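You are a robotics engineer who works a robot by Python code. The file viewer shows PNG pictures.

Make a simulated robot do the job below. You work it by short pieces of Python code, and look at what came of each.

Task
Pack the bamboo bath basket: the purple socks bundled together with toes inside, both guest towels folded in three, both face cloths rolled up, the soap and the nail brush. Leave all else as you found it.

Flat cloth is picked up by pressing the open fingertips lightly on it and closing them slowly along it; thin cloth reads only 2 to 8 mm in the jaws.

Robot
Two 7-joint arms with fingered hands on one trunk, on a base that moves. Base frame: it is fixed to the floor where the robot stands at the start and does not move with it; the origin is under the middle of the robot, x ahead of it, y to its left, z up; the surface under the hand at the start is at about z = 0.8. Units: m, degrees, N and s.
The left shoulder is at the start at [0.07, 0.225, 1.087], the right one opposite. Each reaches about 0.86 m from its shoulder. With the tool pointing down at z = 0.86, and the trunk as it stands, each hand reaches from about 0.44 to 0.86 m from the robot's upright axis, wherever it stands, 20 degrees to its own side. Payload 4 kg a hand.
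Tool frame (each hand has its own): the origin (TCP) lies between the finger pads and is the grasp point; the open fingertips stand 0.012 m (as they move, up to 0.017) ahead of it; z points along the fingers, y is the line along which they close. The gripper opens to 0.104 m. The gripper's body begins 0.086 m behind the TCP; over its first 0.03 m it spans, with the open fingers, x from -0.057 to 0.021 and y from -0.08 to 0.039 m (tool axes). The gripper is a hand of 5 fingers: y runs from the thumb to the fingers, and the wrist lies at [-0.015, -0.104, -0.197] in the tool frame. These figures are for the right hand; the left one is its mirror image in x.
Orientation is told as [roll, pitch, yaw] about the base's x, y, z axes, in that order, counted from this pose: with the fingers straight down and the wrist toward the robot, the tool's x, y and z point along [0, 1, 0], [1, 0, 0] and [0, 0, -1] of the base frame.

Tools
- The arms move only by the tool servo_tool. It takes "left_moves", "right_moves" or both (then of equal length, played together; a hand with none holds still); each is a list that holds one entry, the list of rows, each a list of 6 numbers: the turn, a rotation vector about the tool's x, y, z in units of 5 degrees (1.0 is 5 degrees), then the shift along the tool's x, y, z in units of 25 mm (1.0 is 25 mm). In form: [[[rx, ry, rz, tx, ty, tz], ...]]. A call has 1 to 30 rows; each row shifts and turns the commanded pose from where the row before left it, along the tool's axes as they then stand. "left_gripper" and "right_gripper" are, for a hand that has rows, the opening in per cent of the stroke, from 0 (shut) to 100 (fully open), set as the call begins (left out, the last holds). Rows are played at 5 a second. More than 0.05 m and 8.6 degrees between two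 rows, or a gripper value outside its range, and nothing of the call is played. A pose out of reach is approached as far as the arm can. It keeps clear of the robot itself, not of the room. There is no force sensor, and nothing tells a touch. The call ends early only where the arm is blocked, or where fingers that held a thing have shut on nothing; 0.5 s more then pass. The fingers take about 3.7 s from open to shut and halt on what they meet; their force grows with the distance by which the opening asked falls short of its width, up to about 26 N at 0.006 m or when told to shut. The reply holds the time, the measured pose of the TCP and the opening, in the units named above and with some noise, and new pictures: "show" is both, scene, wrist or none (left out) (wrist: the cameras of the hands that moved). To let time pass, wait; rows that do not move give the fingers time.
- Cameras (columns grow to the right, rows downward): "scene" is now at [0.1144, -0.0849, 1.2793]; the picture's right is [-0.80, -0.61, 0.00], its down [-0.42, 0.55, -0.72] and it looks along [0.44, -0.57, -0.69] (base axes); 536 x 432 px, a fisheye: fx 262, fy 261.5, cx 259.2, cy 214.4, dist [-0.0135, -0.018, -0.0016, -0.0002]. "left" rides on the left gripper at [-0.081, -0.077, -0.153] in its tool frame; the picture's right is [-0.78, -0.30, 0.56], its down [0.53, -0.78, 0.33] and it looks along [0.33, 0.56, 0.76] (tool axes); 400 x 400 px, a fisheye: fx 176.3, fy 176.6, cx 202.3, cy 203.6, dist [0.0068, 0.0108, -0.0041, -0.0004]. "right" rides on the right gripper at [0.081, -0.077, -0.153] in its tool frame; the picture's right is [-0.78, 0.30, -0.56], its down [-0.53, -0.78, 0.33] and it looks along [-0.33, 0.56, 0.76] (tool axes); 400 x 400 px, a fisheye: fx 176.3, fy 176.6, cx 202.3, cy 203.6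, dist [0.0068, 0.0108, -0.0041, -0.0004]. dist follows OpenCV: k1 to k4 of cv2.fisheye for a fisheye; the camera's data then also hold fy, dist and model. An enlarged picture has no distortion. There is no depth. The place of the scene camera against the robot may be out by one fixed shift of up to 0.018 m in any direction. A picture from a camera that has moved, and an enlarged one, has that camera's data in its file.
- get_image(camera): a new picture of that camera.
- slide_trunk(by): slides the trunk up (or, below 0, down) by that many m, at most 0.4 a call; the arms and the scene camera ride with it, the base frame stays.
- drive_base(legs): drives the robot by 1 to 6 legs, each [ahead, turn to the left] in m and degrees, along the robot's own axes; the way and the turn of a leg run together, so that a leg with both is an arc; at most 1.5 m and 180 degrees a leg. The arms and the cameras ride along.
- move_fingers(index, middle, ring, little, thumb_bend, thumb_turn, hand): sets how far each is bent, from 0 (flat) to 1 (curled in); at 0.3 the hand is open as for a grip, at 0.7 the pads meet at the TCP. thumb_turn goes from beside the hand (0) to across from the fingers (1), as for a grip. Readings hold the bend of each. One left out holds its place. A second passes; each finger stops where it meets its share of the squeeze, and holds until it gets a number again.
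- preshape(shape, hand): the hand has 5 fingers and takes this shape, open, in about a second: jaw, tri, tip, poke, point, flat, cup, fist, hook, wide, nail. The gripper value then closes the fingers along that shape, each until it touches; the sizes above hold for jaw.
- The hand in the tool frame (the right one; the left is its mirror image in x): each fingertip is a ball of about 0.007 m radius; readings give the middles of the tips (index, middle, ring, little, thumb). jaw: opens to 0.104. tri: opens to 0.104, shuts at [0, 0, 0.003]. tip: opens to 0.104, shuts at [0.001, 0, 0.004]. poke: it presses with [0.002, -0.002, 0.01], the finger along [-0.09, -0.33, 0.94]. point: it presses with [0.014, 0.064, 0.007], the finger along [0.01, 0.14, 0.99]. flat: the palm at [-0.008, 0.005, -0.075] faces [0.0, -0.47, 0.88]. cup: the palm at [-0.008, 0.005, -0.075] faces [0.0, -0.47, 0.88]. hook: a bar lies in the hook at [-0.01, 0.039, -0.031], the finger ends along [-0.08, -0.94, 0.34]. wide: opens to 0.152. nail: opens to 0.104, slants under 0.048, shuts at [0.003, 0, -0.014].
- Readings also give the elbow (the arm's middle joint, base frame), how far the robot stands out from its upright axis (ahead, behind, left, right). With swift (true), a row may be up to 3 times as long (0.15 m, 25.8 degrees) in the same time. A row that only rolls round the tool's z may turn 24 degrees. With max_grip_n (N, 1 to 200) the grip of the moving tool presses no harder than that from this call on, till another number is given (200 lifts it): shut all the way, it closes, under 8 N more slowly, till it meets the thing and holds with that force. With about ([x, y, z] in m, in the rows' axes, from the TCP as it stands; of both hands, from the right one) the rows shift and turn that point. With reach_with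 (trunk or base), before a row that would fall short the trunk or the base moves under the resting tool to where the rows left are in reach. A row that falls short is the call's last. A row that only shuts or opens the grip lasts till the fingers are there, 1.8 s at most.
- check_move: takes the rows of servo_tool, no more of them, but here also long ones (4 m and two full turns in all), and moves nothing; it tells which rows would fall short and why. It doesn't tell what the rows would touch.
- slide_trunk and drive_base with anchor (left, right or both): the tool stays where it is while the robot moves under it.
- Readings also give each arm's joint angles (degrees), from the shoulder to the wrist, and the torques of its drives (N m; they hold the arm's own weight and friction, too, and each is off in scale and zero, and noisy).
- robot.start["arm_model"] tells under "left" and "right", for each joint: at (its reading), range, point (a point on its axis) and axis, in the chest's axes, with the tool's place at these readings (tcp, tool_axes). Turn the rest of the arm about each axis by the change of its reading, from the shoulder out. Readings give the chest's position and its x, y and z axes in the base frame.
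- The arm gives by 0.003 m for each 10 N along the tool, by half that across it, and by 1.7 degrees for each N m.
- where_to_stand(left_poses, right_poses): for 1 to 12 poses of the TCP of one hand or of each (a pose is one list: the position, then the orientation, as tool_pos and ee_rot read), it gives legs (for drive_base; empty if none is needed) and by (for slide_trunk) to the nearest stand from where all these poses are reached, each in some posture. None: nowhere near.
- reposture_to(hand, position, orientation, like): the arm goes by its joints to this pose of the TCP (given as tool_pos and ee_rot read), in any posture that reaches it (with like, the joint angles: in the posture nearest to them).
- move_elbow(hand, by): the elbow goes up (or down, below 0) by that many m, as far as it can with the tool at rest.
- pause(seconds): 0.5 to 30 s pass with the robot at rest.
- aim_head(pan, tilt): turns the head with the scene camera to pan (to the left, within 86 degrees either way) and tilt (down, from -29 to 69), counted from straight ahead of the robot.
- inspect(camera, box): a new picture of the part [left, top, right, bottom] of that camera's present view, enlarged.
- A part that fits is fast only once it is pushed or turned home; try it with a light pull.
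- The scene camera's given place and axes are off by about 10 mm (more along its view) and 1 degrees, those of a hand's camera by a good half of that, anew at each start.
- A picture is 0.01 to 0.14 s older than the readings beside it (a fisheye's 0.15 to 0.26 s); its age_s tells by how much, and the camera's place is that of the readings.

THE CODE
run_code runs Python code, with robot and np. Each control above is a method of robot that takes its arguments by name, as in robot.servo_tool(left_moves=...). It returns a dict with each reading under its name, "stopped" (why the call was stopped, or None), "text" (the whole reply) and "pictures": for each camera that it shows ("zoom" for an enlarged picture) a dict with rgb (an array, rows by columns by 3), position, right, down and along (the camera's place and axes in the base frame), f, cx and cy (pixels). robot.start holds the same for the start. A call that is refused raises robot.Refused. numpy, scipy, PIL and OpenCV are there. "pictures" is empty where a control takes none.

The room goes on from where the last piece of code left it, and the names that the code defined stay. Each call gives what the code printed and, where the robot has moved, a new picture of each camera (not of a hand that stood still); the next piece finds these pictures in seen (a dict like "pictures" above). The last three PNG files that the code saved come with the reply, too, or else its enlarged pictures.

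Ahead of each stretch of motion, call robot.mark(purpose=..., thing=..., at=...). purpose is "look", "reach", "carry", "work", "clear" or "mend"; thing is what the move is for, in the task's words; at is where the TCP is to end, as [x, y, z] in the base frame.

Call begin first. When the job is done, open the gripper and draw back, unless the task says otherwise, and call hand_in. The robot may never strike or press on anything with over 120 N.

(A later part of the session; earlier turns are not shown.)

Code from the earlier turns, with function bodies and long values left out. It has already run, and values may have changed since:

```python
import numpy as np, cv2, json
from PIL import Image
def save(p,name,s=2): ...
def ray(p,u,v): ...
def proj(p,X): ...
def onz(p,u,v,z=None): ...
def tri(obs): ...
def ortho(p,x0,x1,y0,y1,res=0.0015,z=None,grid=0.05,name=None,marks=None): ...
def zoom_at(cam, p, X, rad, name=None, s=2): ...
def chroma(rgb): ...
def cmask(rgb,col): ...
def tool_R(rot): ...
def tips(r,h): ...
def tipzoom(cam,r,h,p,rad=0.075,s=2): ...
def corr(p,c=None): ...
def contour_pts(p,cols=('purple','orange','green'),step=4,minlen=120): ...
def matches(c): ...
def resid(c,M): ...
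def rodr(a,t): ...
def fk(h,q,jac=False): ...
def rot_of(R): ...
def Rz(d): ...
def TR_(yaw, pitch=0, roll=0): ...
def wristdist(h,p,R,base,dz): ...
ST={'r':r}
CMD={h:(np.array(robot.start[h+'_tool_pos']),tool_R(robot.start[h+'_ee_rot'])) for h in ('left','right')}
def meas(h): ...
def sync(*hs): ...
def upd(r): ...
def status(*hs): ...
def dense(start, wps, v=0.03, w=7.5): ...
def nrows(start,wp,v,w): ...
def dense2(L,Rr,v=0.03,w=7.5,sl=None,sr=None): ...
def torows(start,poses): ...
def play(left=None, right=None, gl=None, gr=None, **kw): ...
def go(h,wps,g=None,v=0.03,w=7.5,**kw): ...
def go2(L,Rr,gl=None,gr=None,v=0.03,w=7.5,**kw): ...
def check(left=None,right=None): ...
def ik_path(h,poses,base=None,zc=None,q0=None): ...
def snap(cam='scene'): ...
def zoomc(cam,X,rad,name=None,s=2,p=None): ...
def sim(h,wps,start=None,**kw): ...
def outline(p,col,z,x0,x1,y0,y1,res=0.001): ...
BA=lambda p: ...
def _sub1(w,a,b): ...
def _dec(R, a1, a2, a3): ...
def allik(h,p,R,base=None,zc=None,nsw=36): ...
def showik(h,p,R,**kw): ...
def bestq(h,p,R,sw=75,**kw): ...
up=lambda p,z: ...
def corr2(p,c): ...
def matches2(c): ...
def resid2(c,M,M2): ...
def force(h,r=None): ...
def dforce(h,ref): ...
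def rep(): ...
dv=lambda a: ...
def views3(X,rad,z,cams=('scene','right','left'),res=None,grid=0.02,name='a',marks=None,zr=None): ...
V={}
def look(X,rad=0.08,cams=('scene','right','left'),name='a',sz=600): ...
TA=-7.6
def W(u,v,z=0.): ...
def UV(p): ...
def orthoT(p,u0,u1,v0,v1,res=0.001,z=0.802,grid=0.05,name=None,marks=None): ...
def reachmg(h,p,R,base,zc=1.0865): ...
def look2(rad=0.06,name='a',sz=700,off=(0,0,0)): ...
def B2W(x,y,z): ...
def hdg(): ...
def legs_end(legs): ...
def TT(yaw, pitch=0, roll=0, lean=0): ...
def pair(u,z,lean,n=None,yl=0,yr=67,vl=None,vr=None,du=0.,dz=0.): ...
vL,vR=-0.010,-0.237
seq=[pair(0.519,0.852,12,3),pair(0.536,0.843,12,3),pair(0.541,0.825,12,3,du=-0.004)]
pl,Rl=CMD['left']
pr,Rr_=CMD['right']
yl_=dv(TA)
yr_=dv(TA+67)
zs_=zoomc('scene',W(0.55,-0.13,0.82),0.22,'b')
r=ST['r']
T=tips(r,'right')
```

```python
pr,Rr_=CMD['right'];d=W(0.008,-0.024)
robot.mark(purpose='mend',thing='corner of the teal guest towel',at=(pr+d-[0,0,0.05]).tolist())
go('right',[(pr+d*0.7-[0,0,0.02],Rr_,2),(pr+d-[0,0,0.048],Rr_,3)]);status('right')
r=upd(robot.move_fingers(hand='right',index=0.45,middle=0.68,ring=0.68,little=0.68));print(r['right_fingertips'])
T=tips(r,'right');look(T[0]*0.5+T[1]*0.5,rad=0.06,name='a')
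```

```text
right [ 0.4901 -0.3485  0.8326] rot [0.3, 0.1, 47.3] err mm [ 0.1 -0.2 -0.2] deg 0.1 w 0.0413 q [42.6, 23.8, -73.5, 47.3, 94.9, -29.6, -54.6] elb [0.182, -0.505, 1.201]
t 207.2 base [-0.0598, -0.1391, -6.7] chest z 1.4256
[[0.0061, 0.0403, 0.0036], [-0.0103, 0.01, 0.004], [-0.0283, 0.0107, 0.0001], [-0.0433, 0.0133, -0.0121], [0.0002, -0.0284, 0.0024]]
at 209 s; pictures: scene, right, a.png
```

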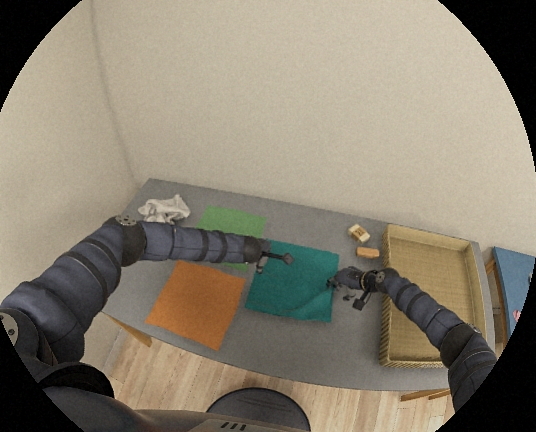

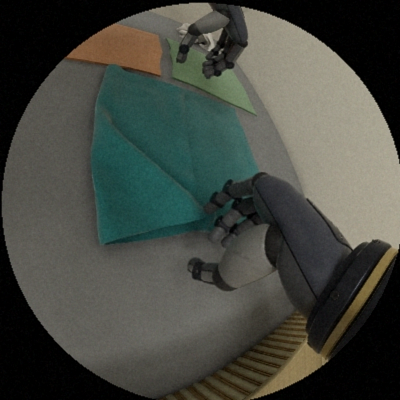

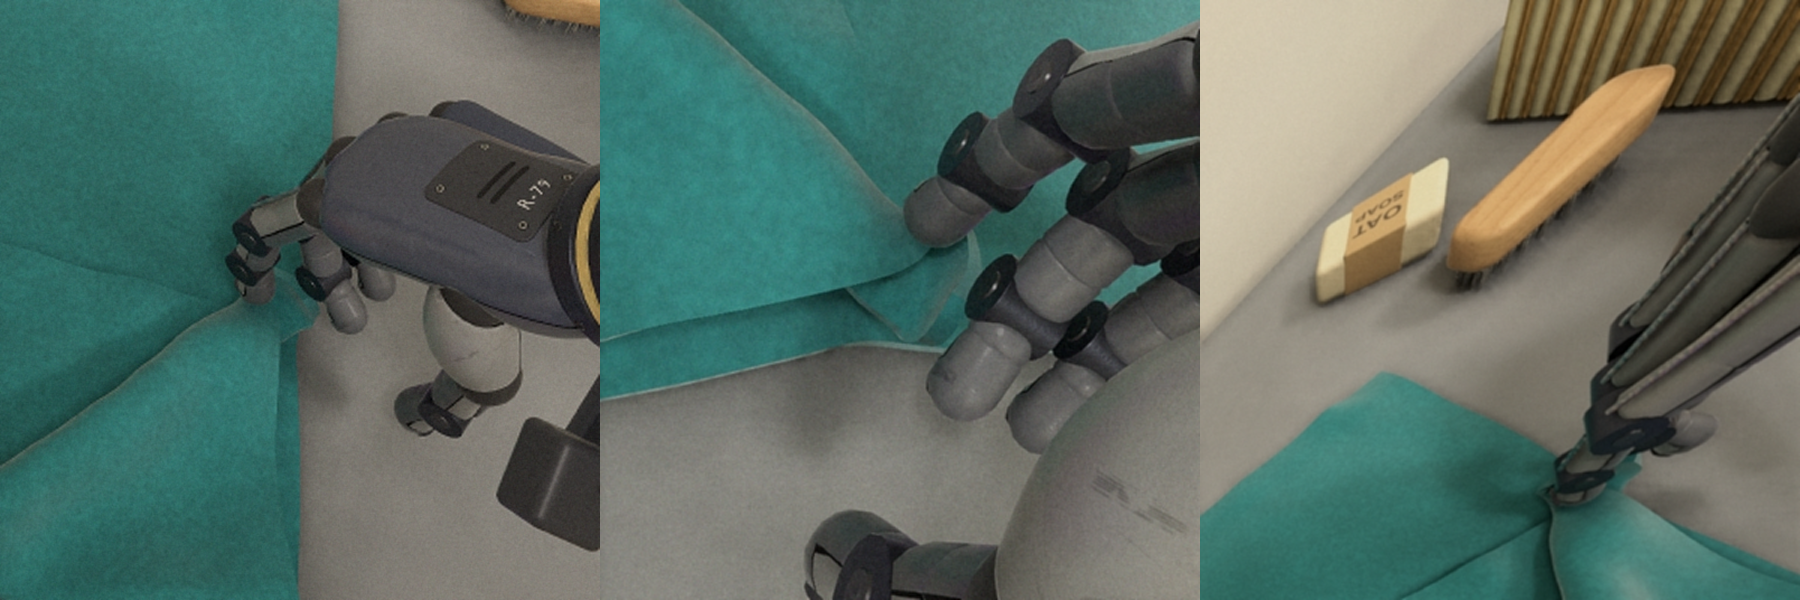

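```python
look(T[0],rad=0.022,name='a',sz=640)
im=np.array(Image.open('a.png'));Image.fromarray((255*(im/255.)**0.65).astype(np.uint8)).save('a.png');print([UV(t) for t in T],T[:,2])
```

```text
[array([ 0.5503, -0.2438]), array([ 0.5463, -0.278 ]), array([ 0.5614, -0.2878]), array([ 0.5753, -0.2943]), array([ 0.5156, -0.3034])] [0.8296 0.8291 0.8329 0.845  0.8309]
at 209 s; pictures: a.png
```

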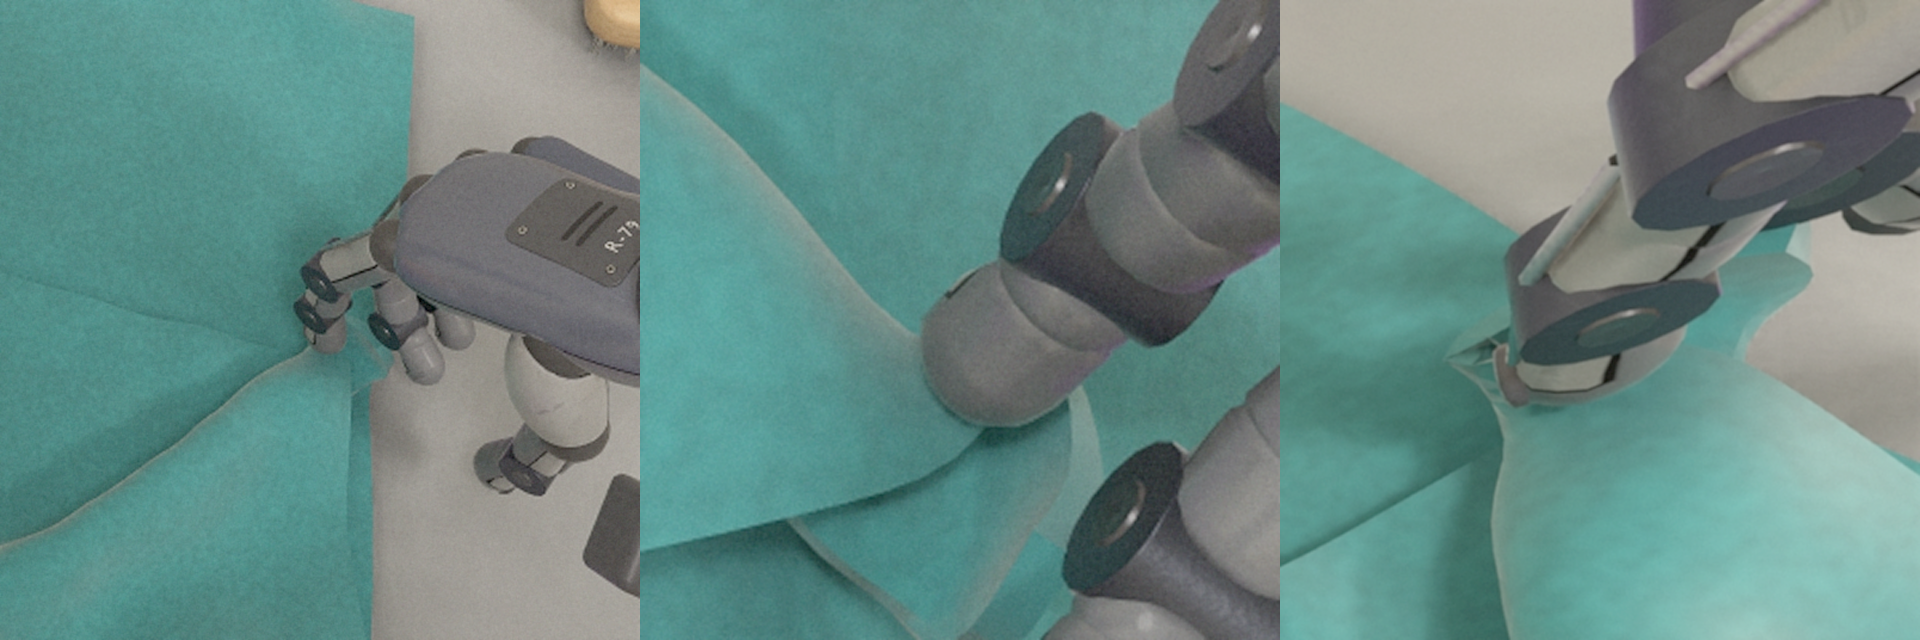

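```python
robot.mark(purpose='mend',thing='corner of the teal guest towel',at=W(0.528,-0.165,0.817).tolist())
r=upd(robot.slide_trunk(by=-0.2,anchor='both'));sync();status()
Rp=TT(-40,-3,0)
go('left',[(W(0.535,-0.12,0.87),TT(-30,-3,0),5),(W(0.528,-0.16,0.835),Rp,3)],g=0.02);ref={h:force(h)[1] for h in ('left','right')}
go('left',[(W(0.528,-0.162,0.8145),Rp,3)]);rep()
look(W(0.54,-0.21,0.83),rad=0.08,name='a')
```

```text
left [ 0.5473 -0.0834  0.8767] rot [-0.3, 3.9, -7.6] err mm [0. 0. 0.] deg 0.0 w 0.041 q [80.0, 33.2, -101.9, 92.9, 47.1, -60.0, 74.5] elb [0.332, 0.213, 1.173]
right [ 0.491  -0.349   0.8335] rot [0.5, -0.2, 47.3] err mm [0. 0. 0.] deg 0.0 w 0.053 q [60.3, 43.4, -80.4, 86.0, 79.7, -41.3, -16.1] elb [0.179, -0.602, 1.104]
t 212.2 base [-0.0598, -0.1391, -6.7] chest z 1.2271
left z 0.8173 err [0.3 0.4 2.8] F [-0.3  1.9  6.5] tipz [0.8075 0.8082 0.8071] w 0.0211 [0.2, -3.0, -47.4]
right z 0.8336 err [-0.9  0.8  0.1] F [ 1.5  0.9 -1.4] tipz [0.8233 0.8226 0.8241] w 0.053 [0.5, -0.3, 47.3]
at 215 s; pictures: scene, left, a.png
```

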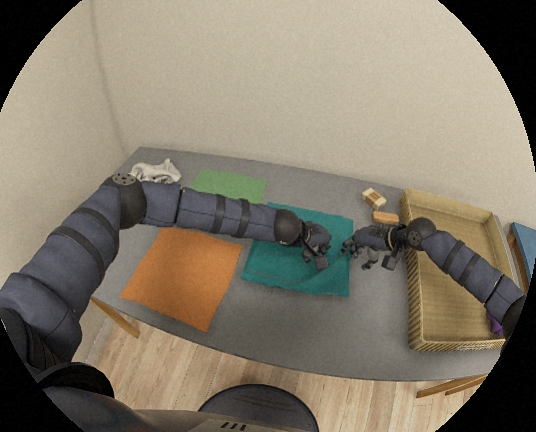

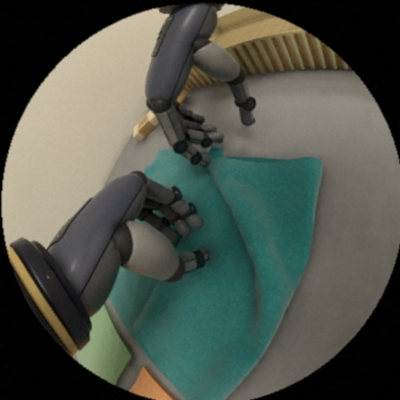

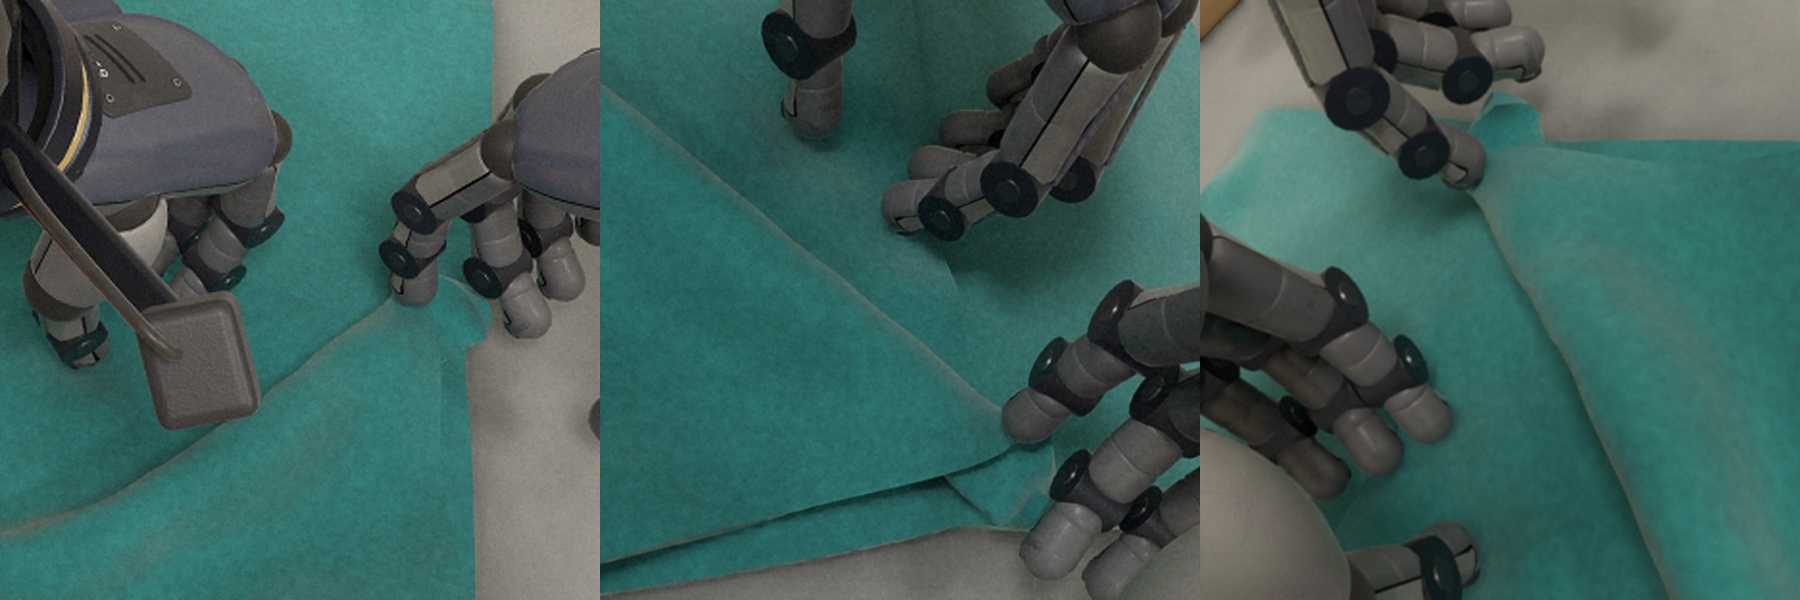

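```python
pr,Rr_=CMD['right']
go('right',[(pr+W(0.004,-0.016)+[0,0,0.022],TT(55,-6,-3),3),(pr+W(0.006,-0.026)+[0,0,0.04],TT(55,-12,-3),3)]);rep()
T=tips(ST['r'],'right');look(T[0]*0.7+W(0.54,-0.22,0.81)*0.3,rad=0.07,name='a')
```

```text
left z 0.8178 err [0.3 0.3 3.3] F [-0.9  2.6  7.8] tipz [0.808  0.808  0.8076] w 0.0187 [0.2, -3.0, -47.5]
right z 0.8736 err [-0.6  0.8  0.1] F [ 3.6  1.8 -2.3] tipz [0.8712 0.8654 0.8583] w 0.053 [-3.3, -12.1, 47.5]
at 217 s; pictures: scene, right, a.png
```

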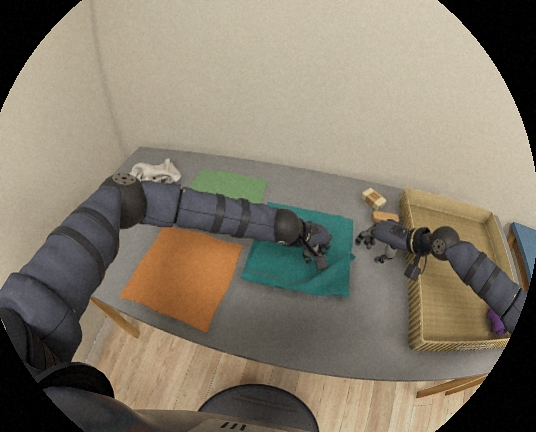

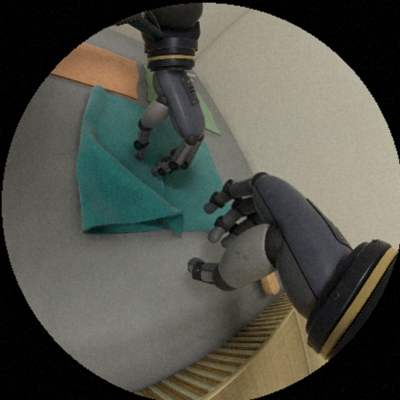

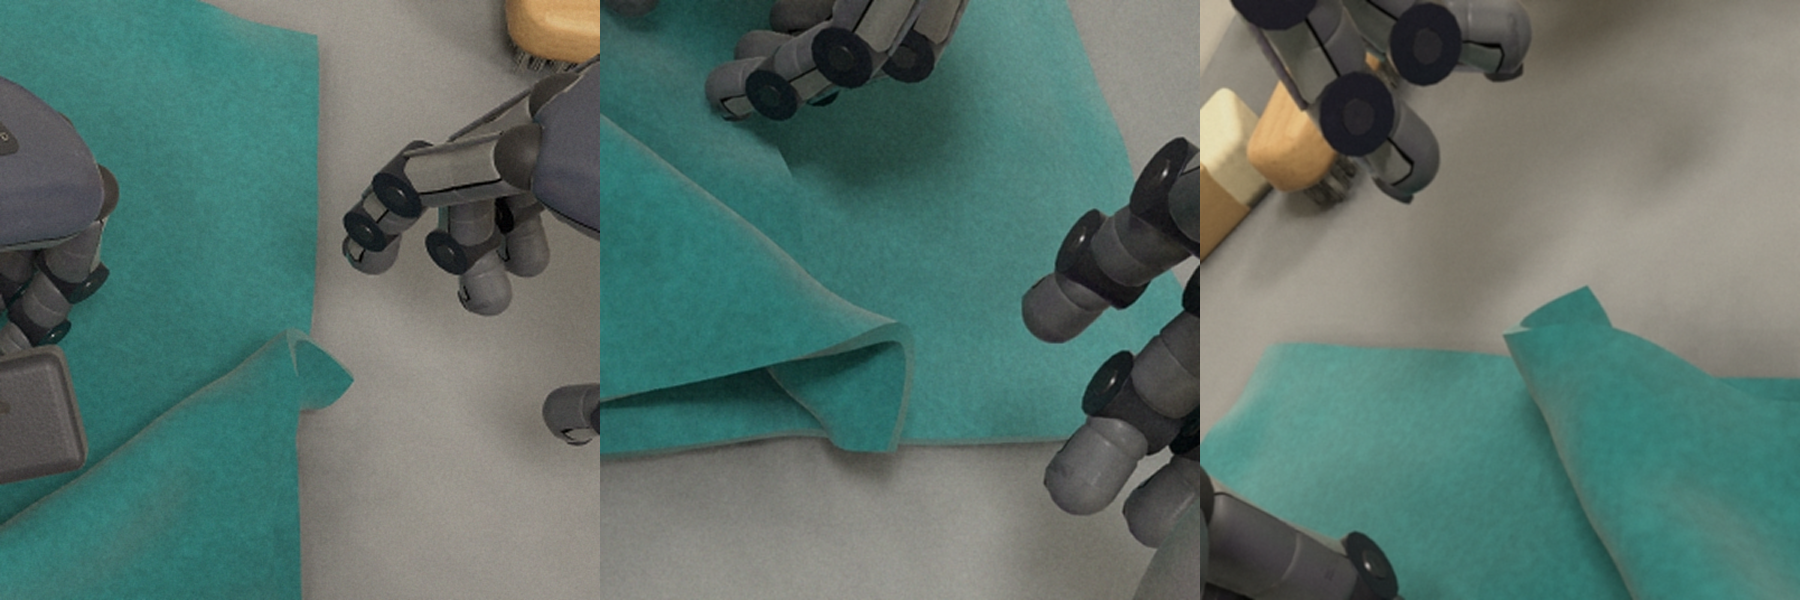

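```python
look(W(0.53,-0.255,0.815),rad=0.045,name='a',sz=640)
im=np.array(Image.open('a.png'));Image.fromarray((255*(im/255.)**0.7).astype(np.uint8)).save('a.png')
def views3T(u,v,rad,z,cams=('scene','right','left'),res=None,grid=0.02,name='b',marks=None,gam=0.8):
    import os
    ims=[];res=res or rad*2/600
    for cam in cams:
        try:
            q=zoomc(cam,W(u,v,z),rad*1.1);V[cam]=q;q=dict(q);q['rgb']=(255*(q['rgb']/255.)**gam).astype(np.uint8)
            orthoT(q,u-rad,u+rad,v-rad,v+rad,res=res,z=z,grid=grid,name='_t',marks=marks);ims.append(np.array(Image.open('_t.png')))
        except Exception as e: print(cam,e)
    os.remove('_t.png');Image.fromarray(np.hstack(ims)).save(name+'.png')
views3T(0.51,-0.23,0.1,0.81)
```

```text
at 217 s; pictures: a.png, b.png
```

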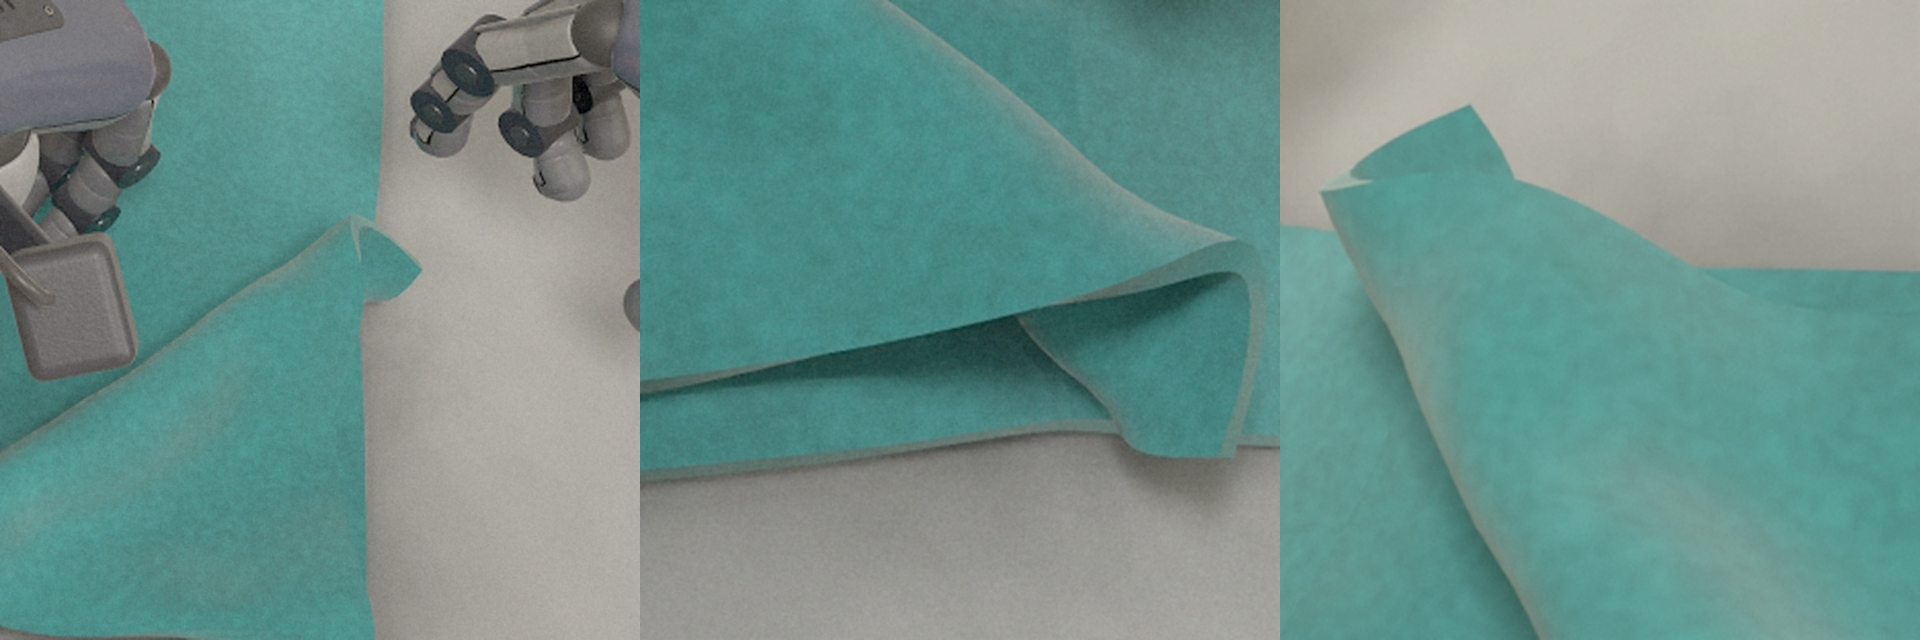

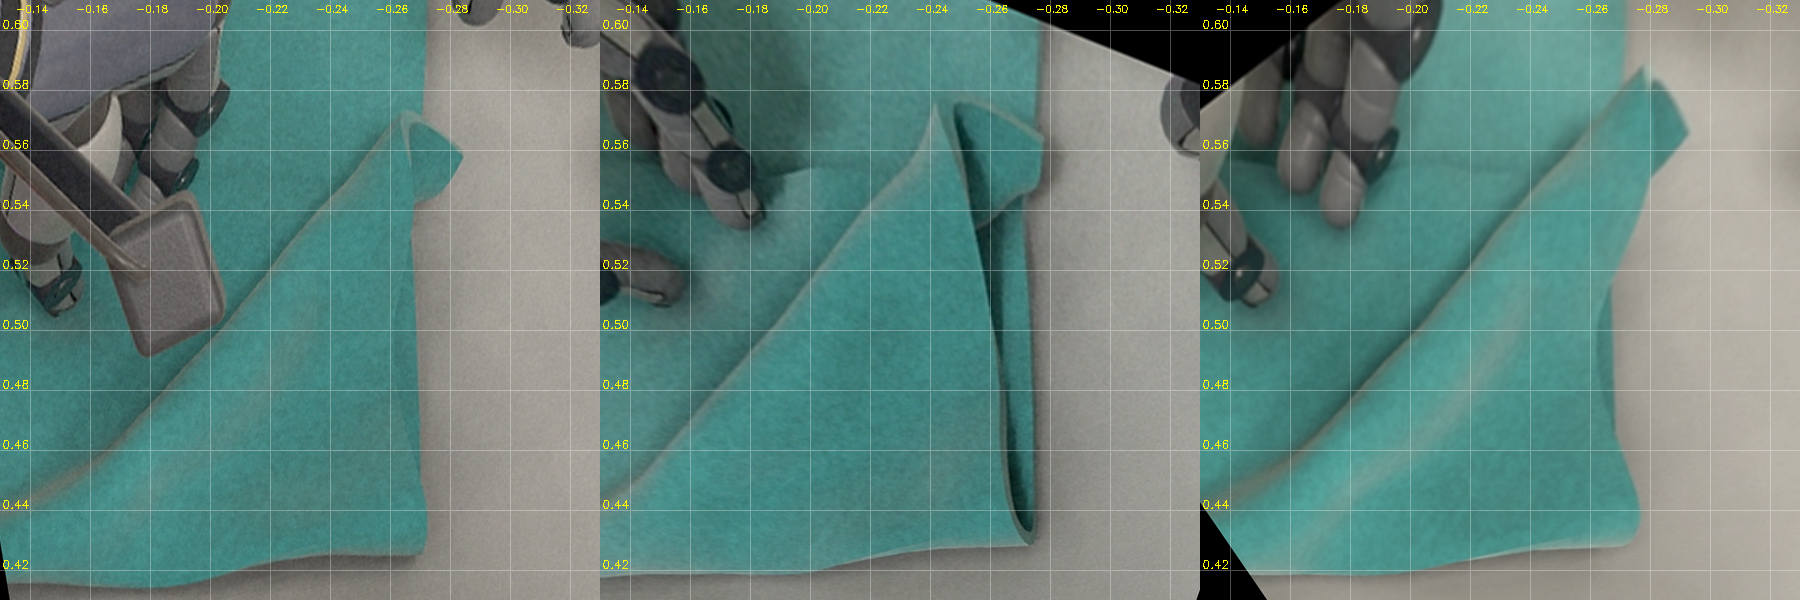

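```python
robot.mark(purpose='work',thing='teal guest towel (smooth the pleat)',at=W(0.485,-0.27,0.821).tolist())
RR0=TT(0,0.5,-3)
go2([(W(0.528,-0.162,0.826),Rp,1),(W(0.545,-0.185,0.8225),Rp,2),(W(0.545,-0.188,0.8215),Rp,3)],[(CMD['right'][0]+[0,0,0.015],CMD['right'][1],1),(W(0.56,-0.335,0.91),TT(42,-10,-3),2),(W(0.60,-0.36,0.93),TT(25,-6,-3),3)],gr=0.04)
go('left',[(W(0.505,-0.232,0.8215),Rp,5),(W(0.485,-0.255,0.824),Rp,3),(W(0.485,-0.25,0.87),Rp,2)]);status()
views3T(0.51,-0.2,0.13,0.81,name='b')
```

```text
left [ 0.4473 -0.3114  0.8679] rot [0.2, -2.8, -47.4] err mm [-0.4  0.5 -2.1] deg 0.4 w 0.0175 q [77.3, 9.4, -103.7, 88.6, 42.4, -48.0, 59.2] elb [0.355, 0.079, 1.148]
right [ 0.5466 -0.4353  0.9302] rot [-3.0, -6.1, 17.5] err mm [-0.5  0.9  0.2] deg 0.1 w 0.0394 q [64.9, 50.6, -73.4, 92.3, 56.3, -47.3, 22.3] elb [0.159, -0.631, 1.135]
t 221.4 base [-0.0598, -0.1391, -6.7] chest z 1.2247
at 221 s; pictures: scene, right, left, b.png
```

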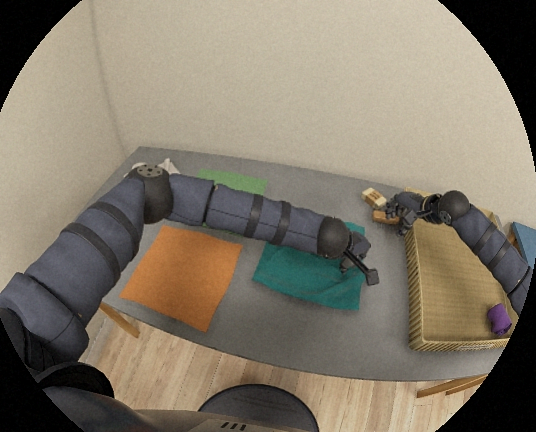

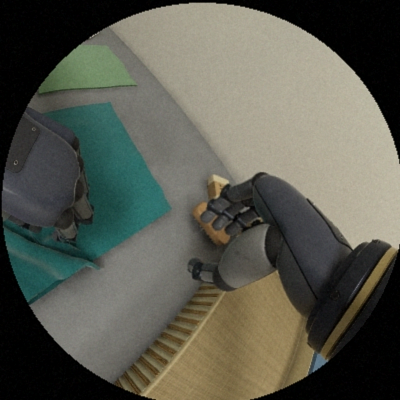

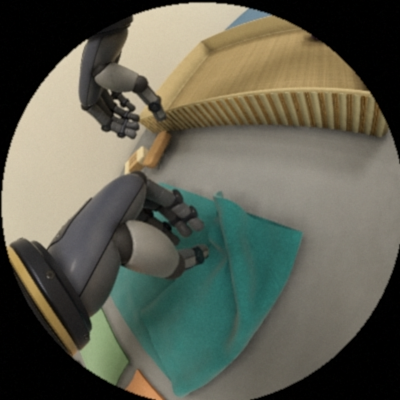

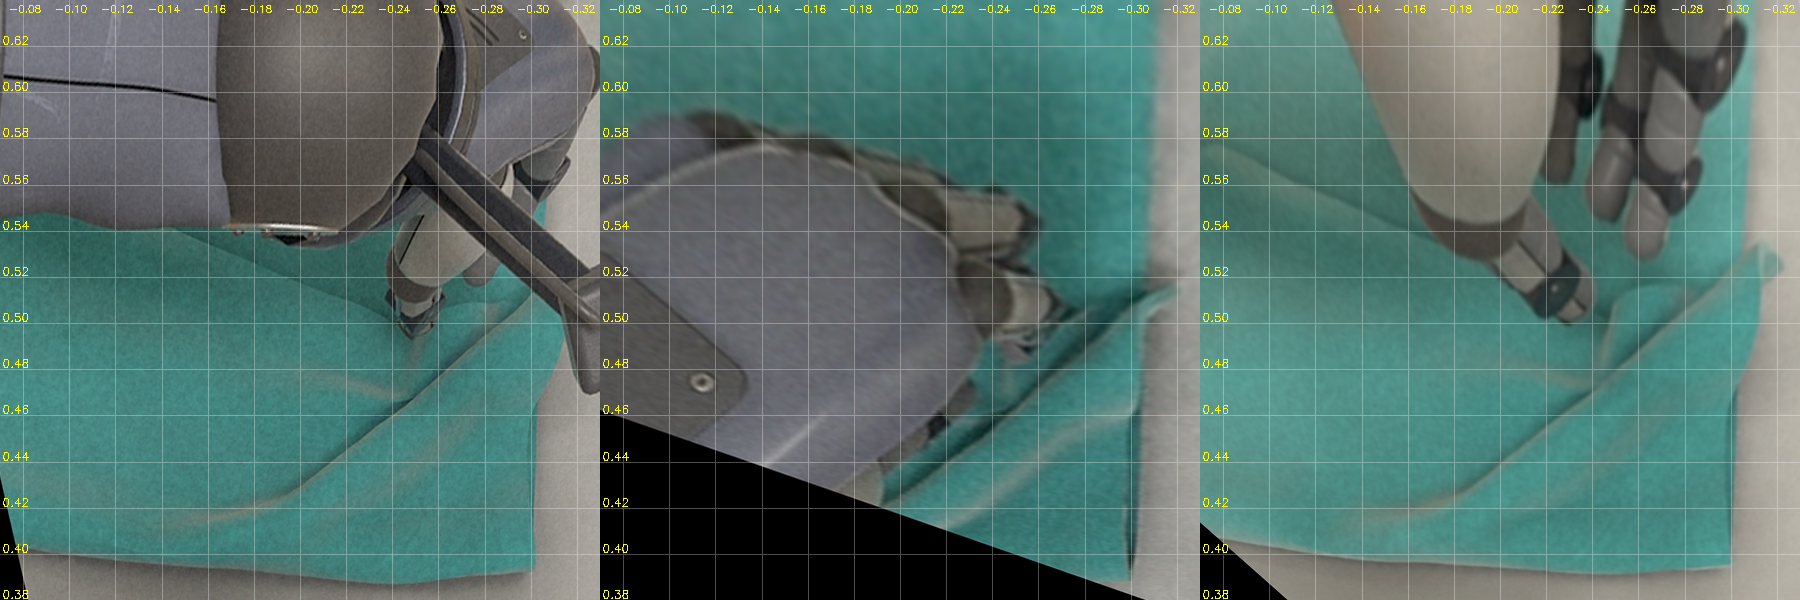

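```python
robot.mark(purpose='reach',thing='far corners of the teal guest towel',at=W(0.68,-0.04,0.812).tolist())
go('left',[(W(0.52,-0.16,0.90),TT(-25,-3,0),4),(W(0.60,-0.03,0.90),TT(-5,0,0),5)],g=0.04);status()
zs_=zoomc('scene',W(0.55,-0.16,0.82),0.22);orthoT(zs_,0.3,0.8,-0.42,0.08,z=0.808,res=0.0007,name='c')
look(W(0.51,-0.29,0.815),rad=0.05,name='a',sz=640)
im=np.array(Image.open('a.png'));Image.fromarray((255*(im/255.)**0.7).astype(np.uint8)).save('a.png')
views3T(0.49,-0.27,0.08,0.812,name='b')
```

```text
left [ 0.5904 -0.1092  0.8992] rot [0.4, 0.2, -12.5] err mm [-0.4 -0.1 -0.8] deg 0.5 w 0.0386 q [81.2, 28.7, -99.7, 84.6, 48.8, -56.1, 66.2] elb [0.343, 0.188, 1.177]
right [ 0.5466 -0.4355  0.93  ] rot [-3.0, -6.1, 17.5] err mm [-0.5  0.7  0. ] deg 0.1 w 0.0394 q [64.8, 50.6, -73.4, 92.3, 56.2, -47.2, 22.4] elb [0.159, -0.63, 1.135]
t 223.8 base [-0.0598, -0.1391, -6.7] chest z 1.2256
at 224 s; pictures: scene, left, c.png, a.png, b.png
```

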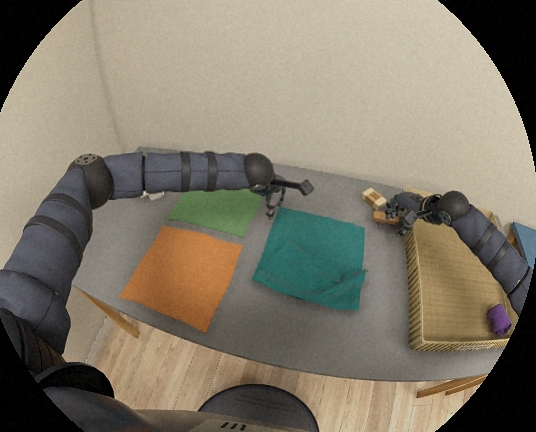

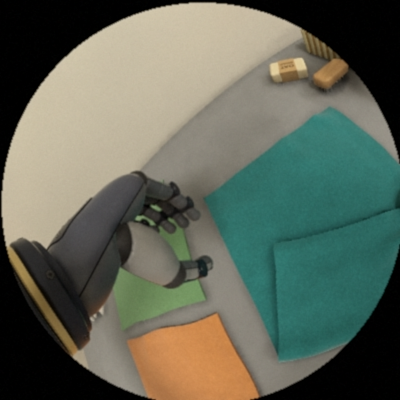

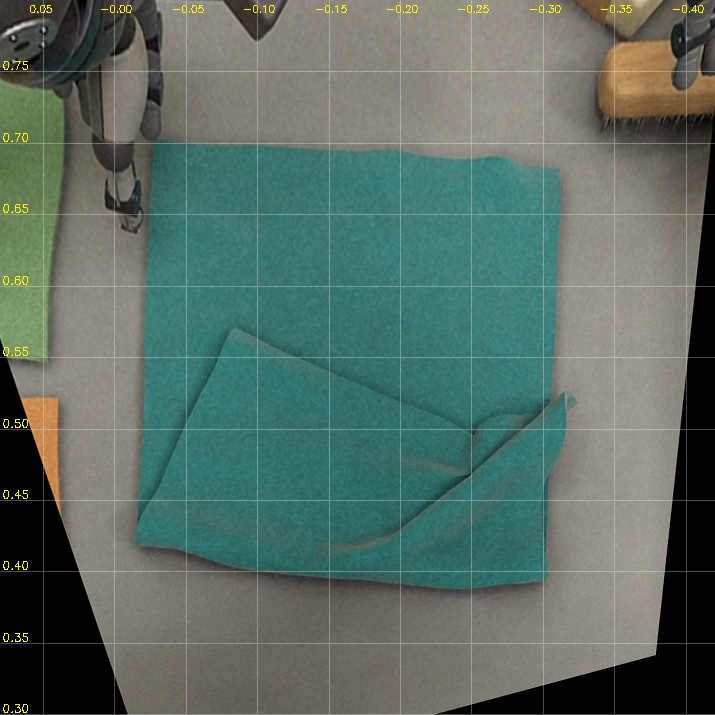

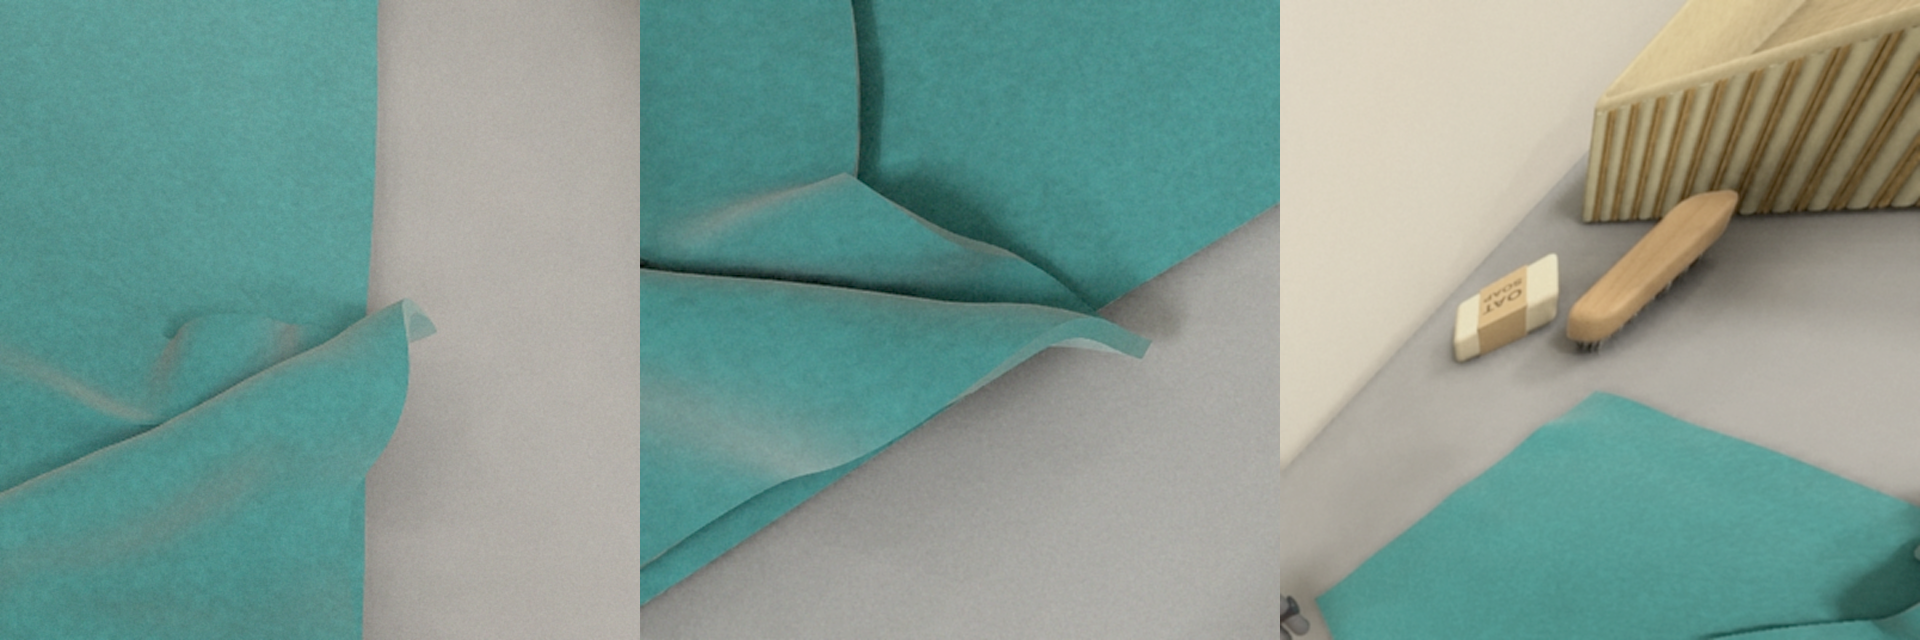

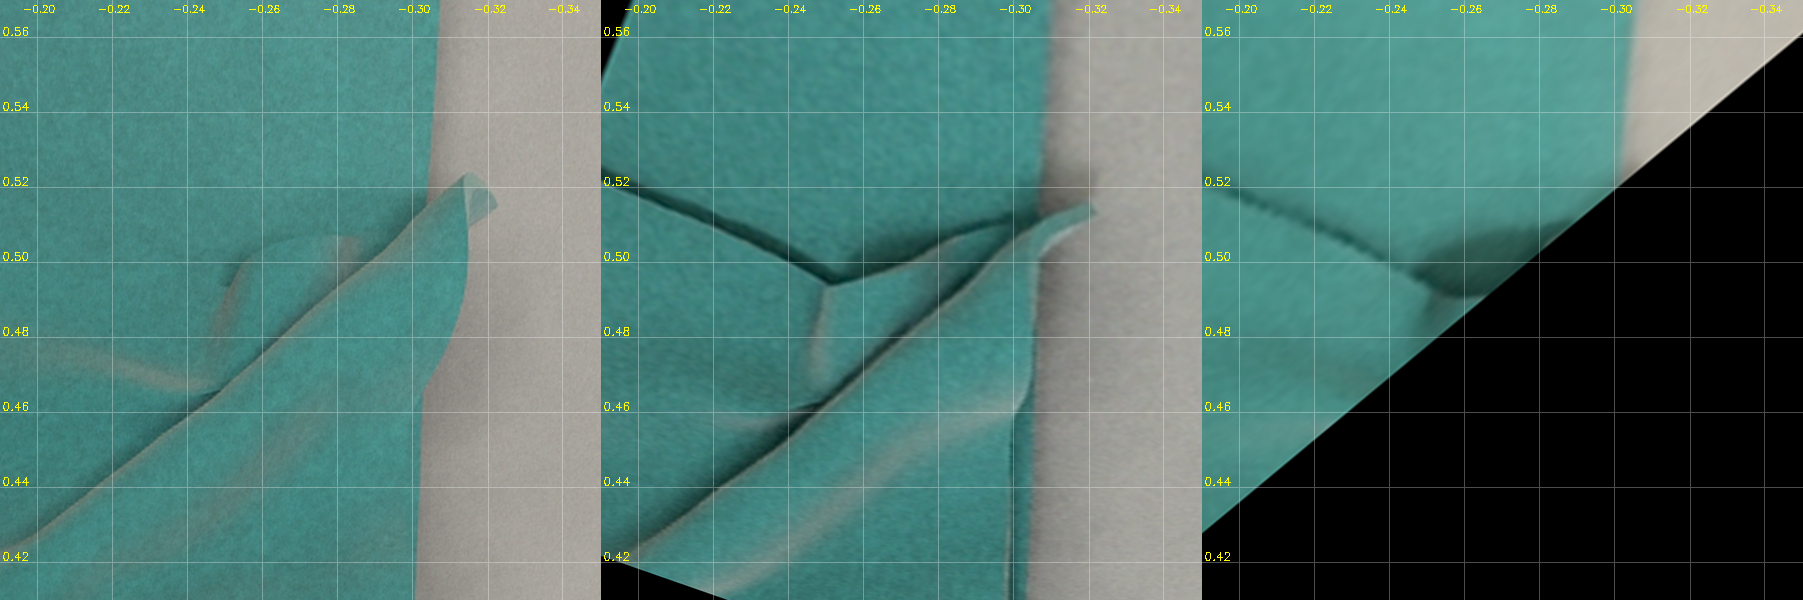

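```python
dT=lambda a:dv(a+TA)
EL=W(0.562,-0.102);gL=EL-dT(-23)*0.013;RL=TT(-23,0.3,0)
gR=W(0.510,-0.3135);RR=TT(20,-1,-3)
robot.mark(purpose='mend',thing='flap corners of the teal guest towel',at=up(gR,0.818).tolist())
go2([(up(gL,0.86),RL,5),(up(gL,0.828),RL,3)],[(up(gR+W(0.01,-0.01),0.87),RR,5),(up(gR,0.83),RR,3)],gl=0.034,gr=0.028);ref={h:force(h)[1] for h in ('left','right')}
go2([(up(gL,0.8165),RL,3)],[(up(gR,0.818),RR,3)]);rep();look2(0.05)
```

```text
left z 0.8167 err [0.5 0.7 0.2] F [ 0.7 -0.3  1.1] tipz [0.8052 0.8061 0.8065] w 0.0347 [0.6, 0.4, -30.4]
right z 0.8175 err [-0.1  0.4 -0.5] F [-0.5  0.1  0.6] tipz [0.8069 0.8073 0.8078] w 0.0285 [-3.3, -1.0, 12.6]
at 227 s; pictures: scene, right, left, a.png
```

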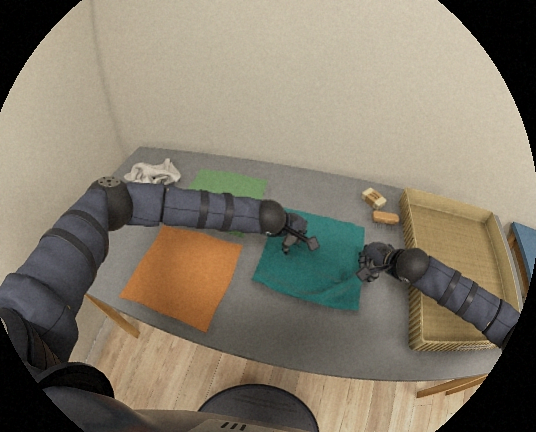

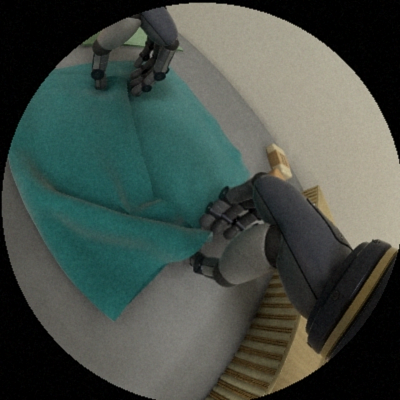

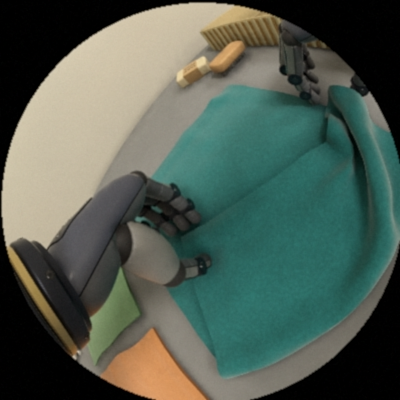

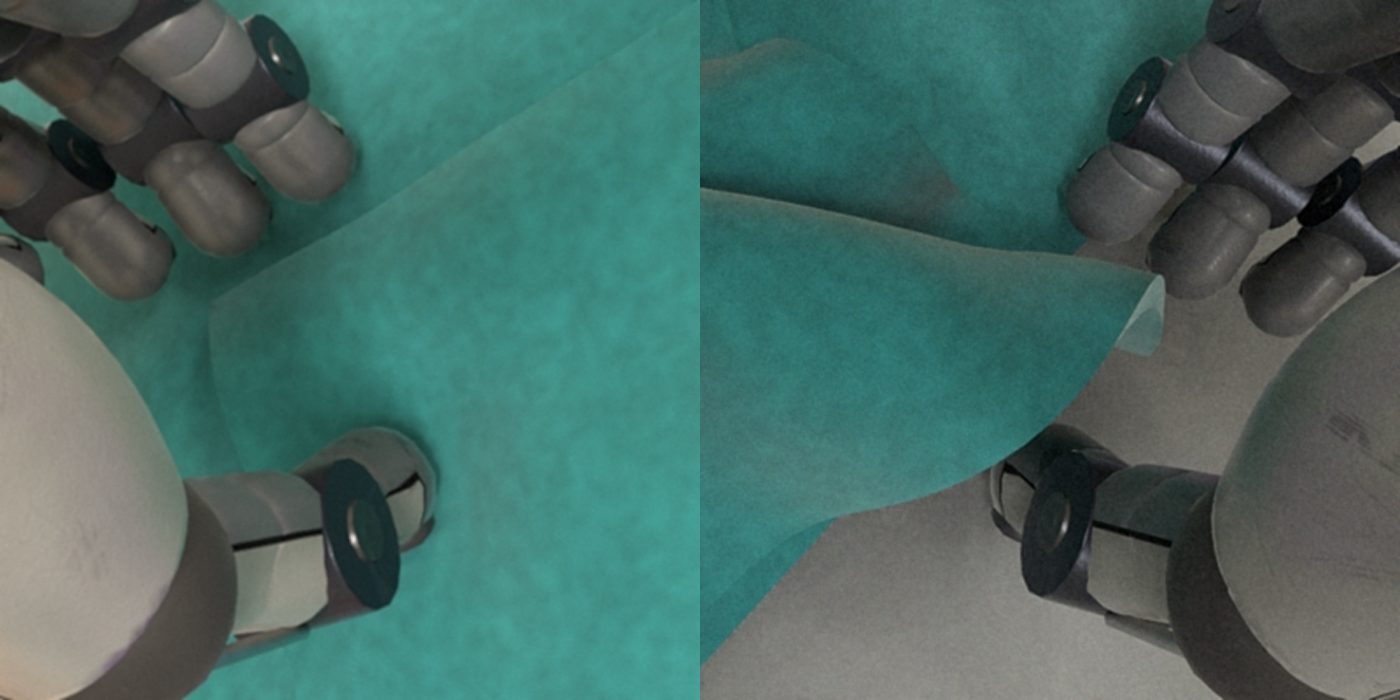

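```python
RL=TT(-23,-2,-2);pL=gL-dT(-23)*0.014
go2([(up(gL,0.8168),RL,1),(up(pL,0.8168),RL,6),(up(pL,0.8168),RL,1)],[(up(gR,0.8185),RR,1),(up(gR+dT(20)*0.004,0.8185),RR,6),(up(gR+dT(20)*0.004,0.8185),RR,1)],gl=0,gr=0);rep()
pR=up(gR+dT(20)*0.004,0)
go2([(up(pL,0.85),RL,4)],[(up(pR,0.85),RR,4)]);look2(0.06)
zs_=zoomc('scene',W(0.52,-0.17,0.82),0.2,'b')
```

```text
left z 0.8178 err [0.7 0.1 1. ] F [ 2.3 -1.7  2.3] tipz [0.8071 0.807  0.8066] w 0.0 [-1.8, -2.0, -30.7]
right z 0.8182 err [-0.7 -0.1 -0.3] F [-0.3  0.1  0.2] tipz [0.8065 0.811  0.8077] w 0.0 [-3.3, -1.0, 12.6]
at 230 s; pictures: scene, right, left, a.png, b.png
```

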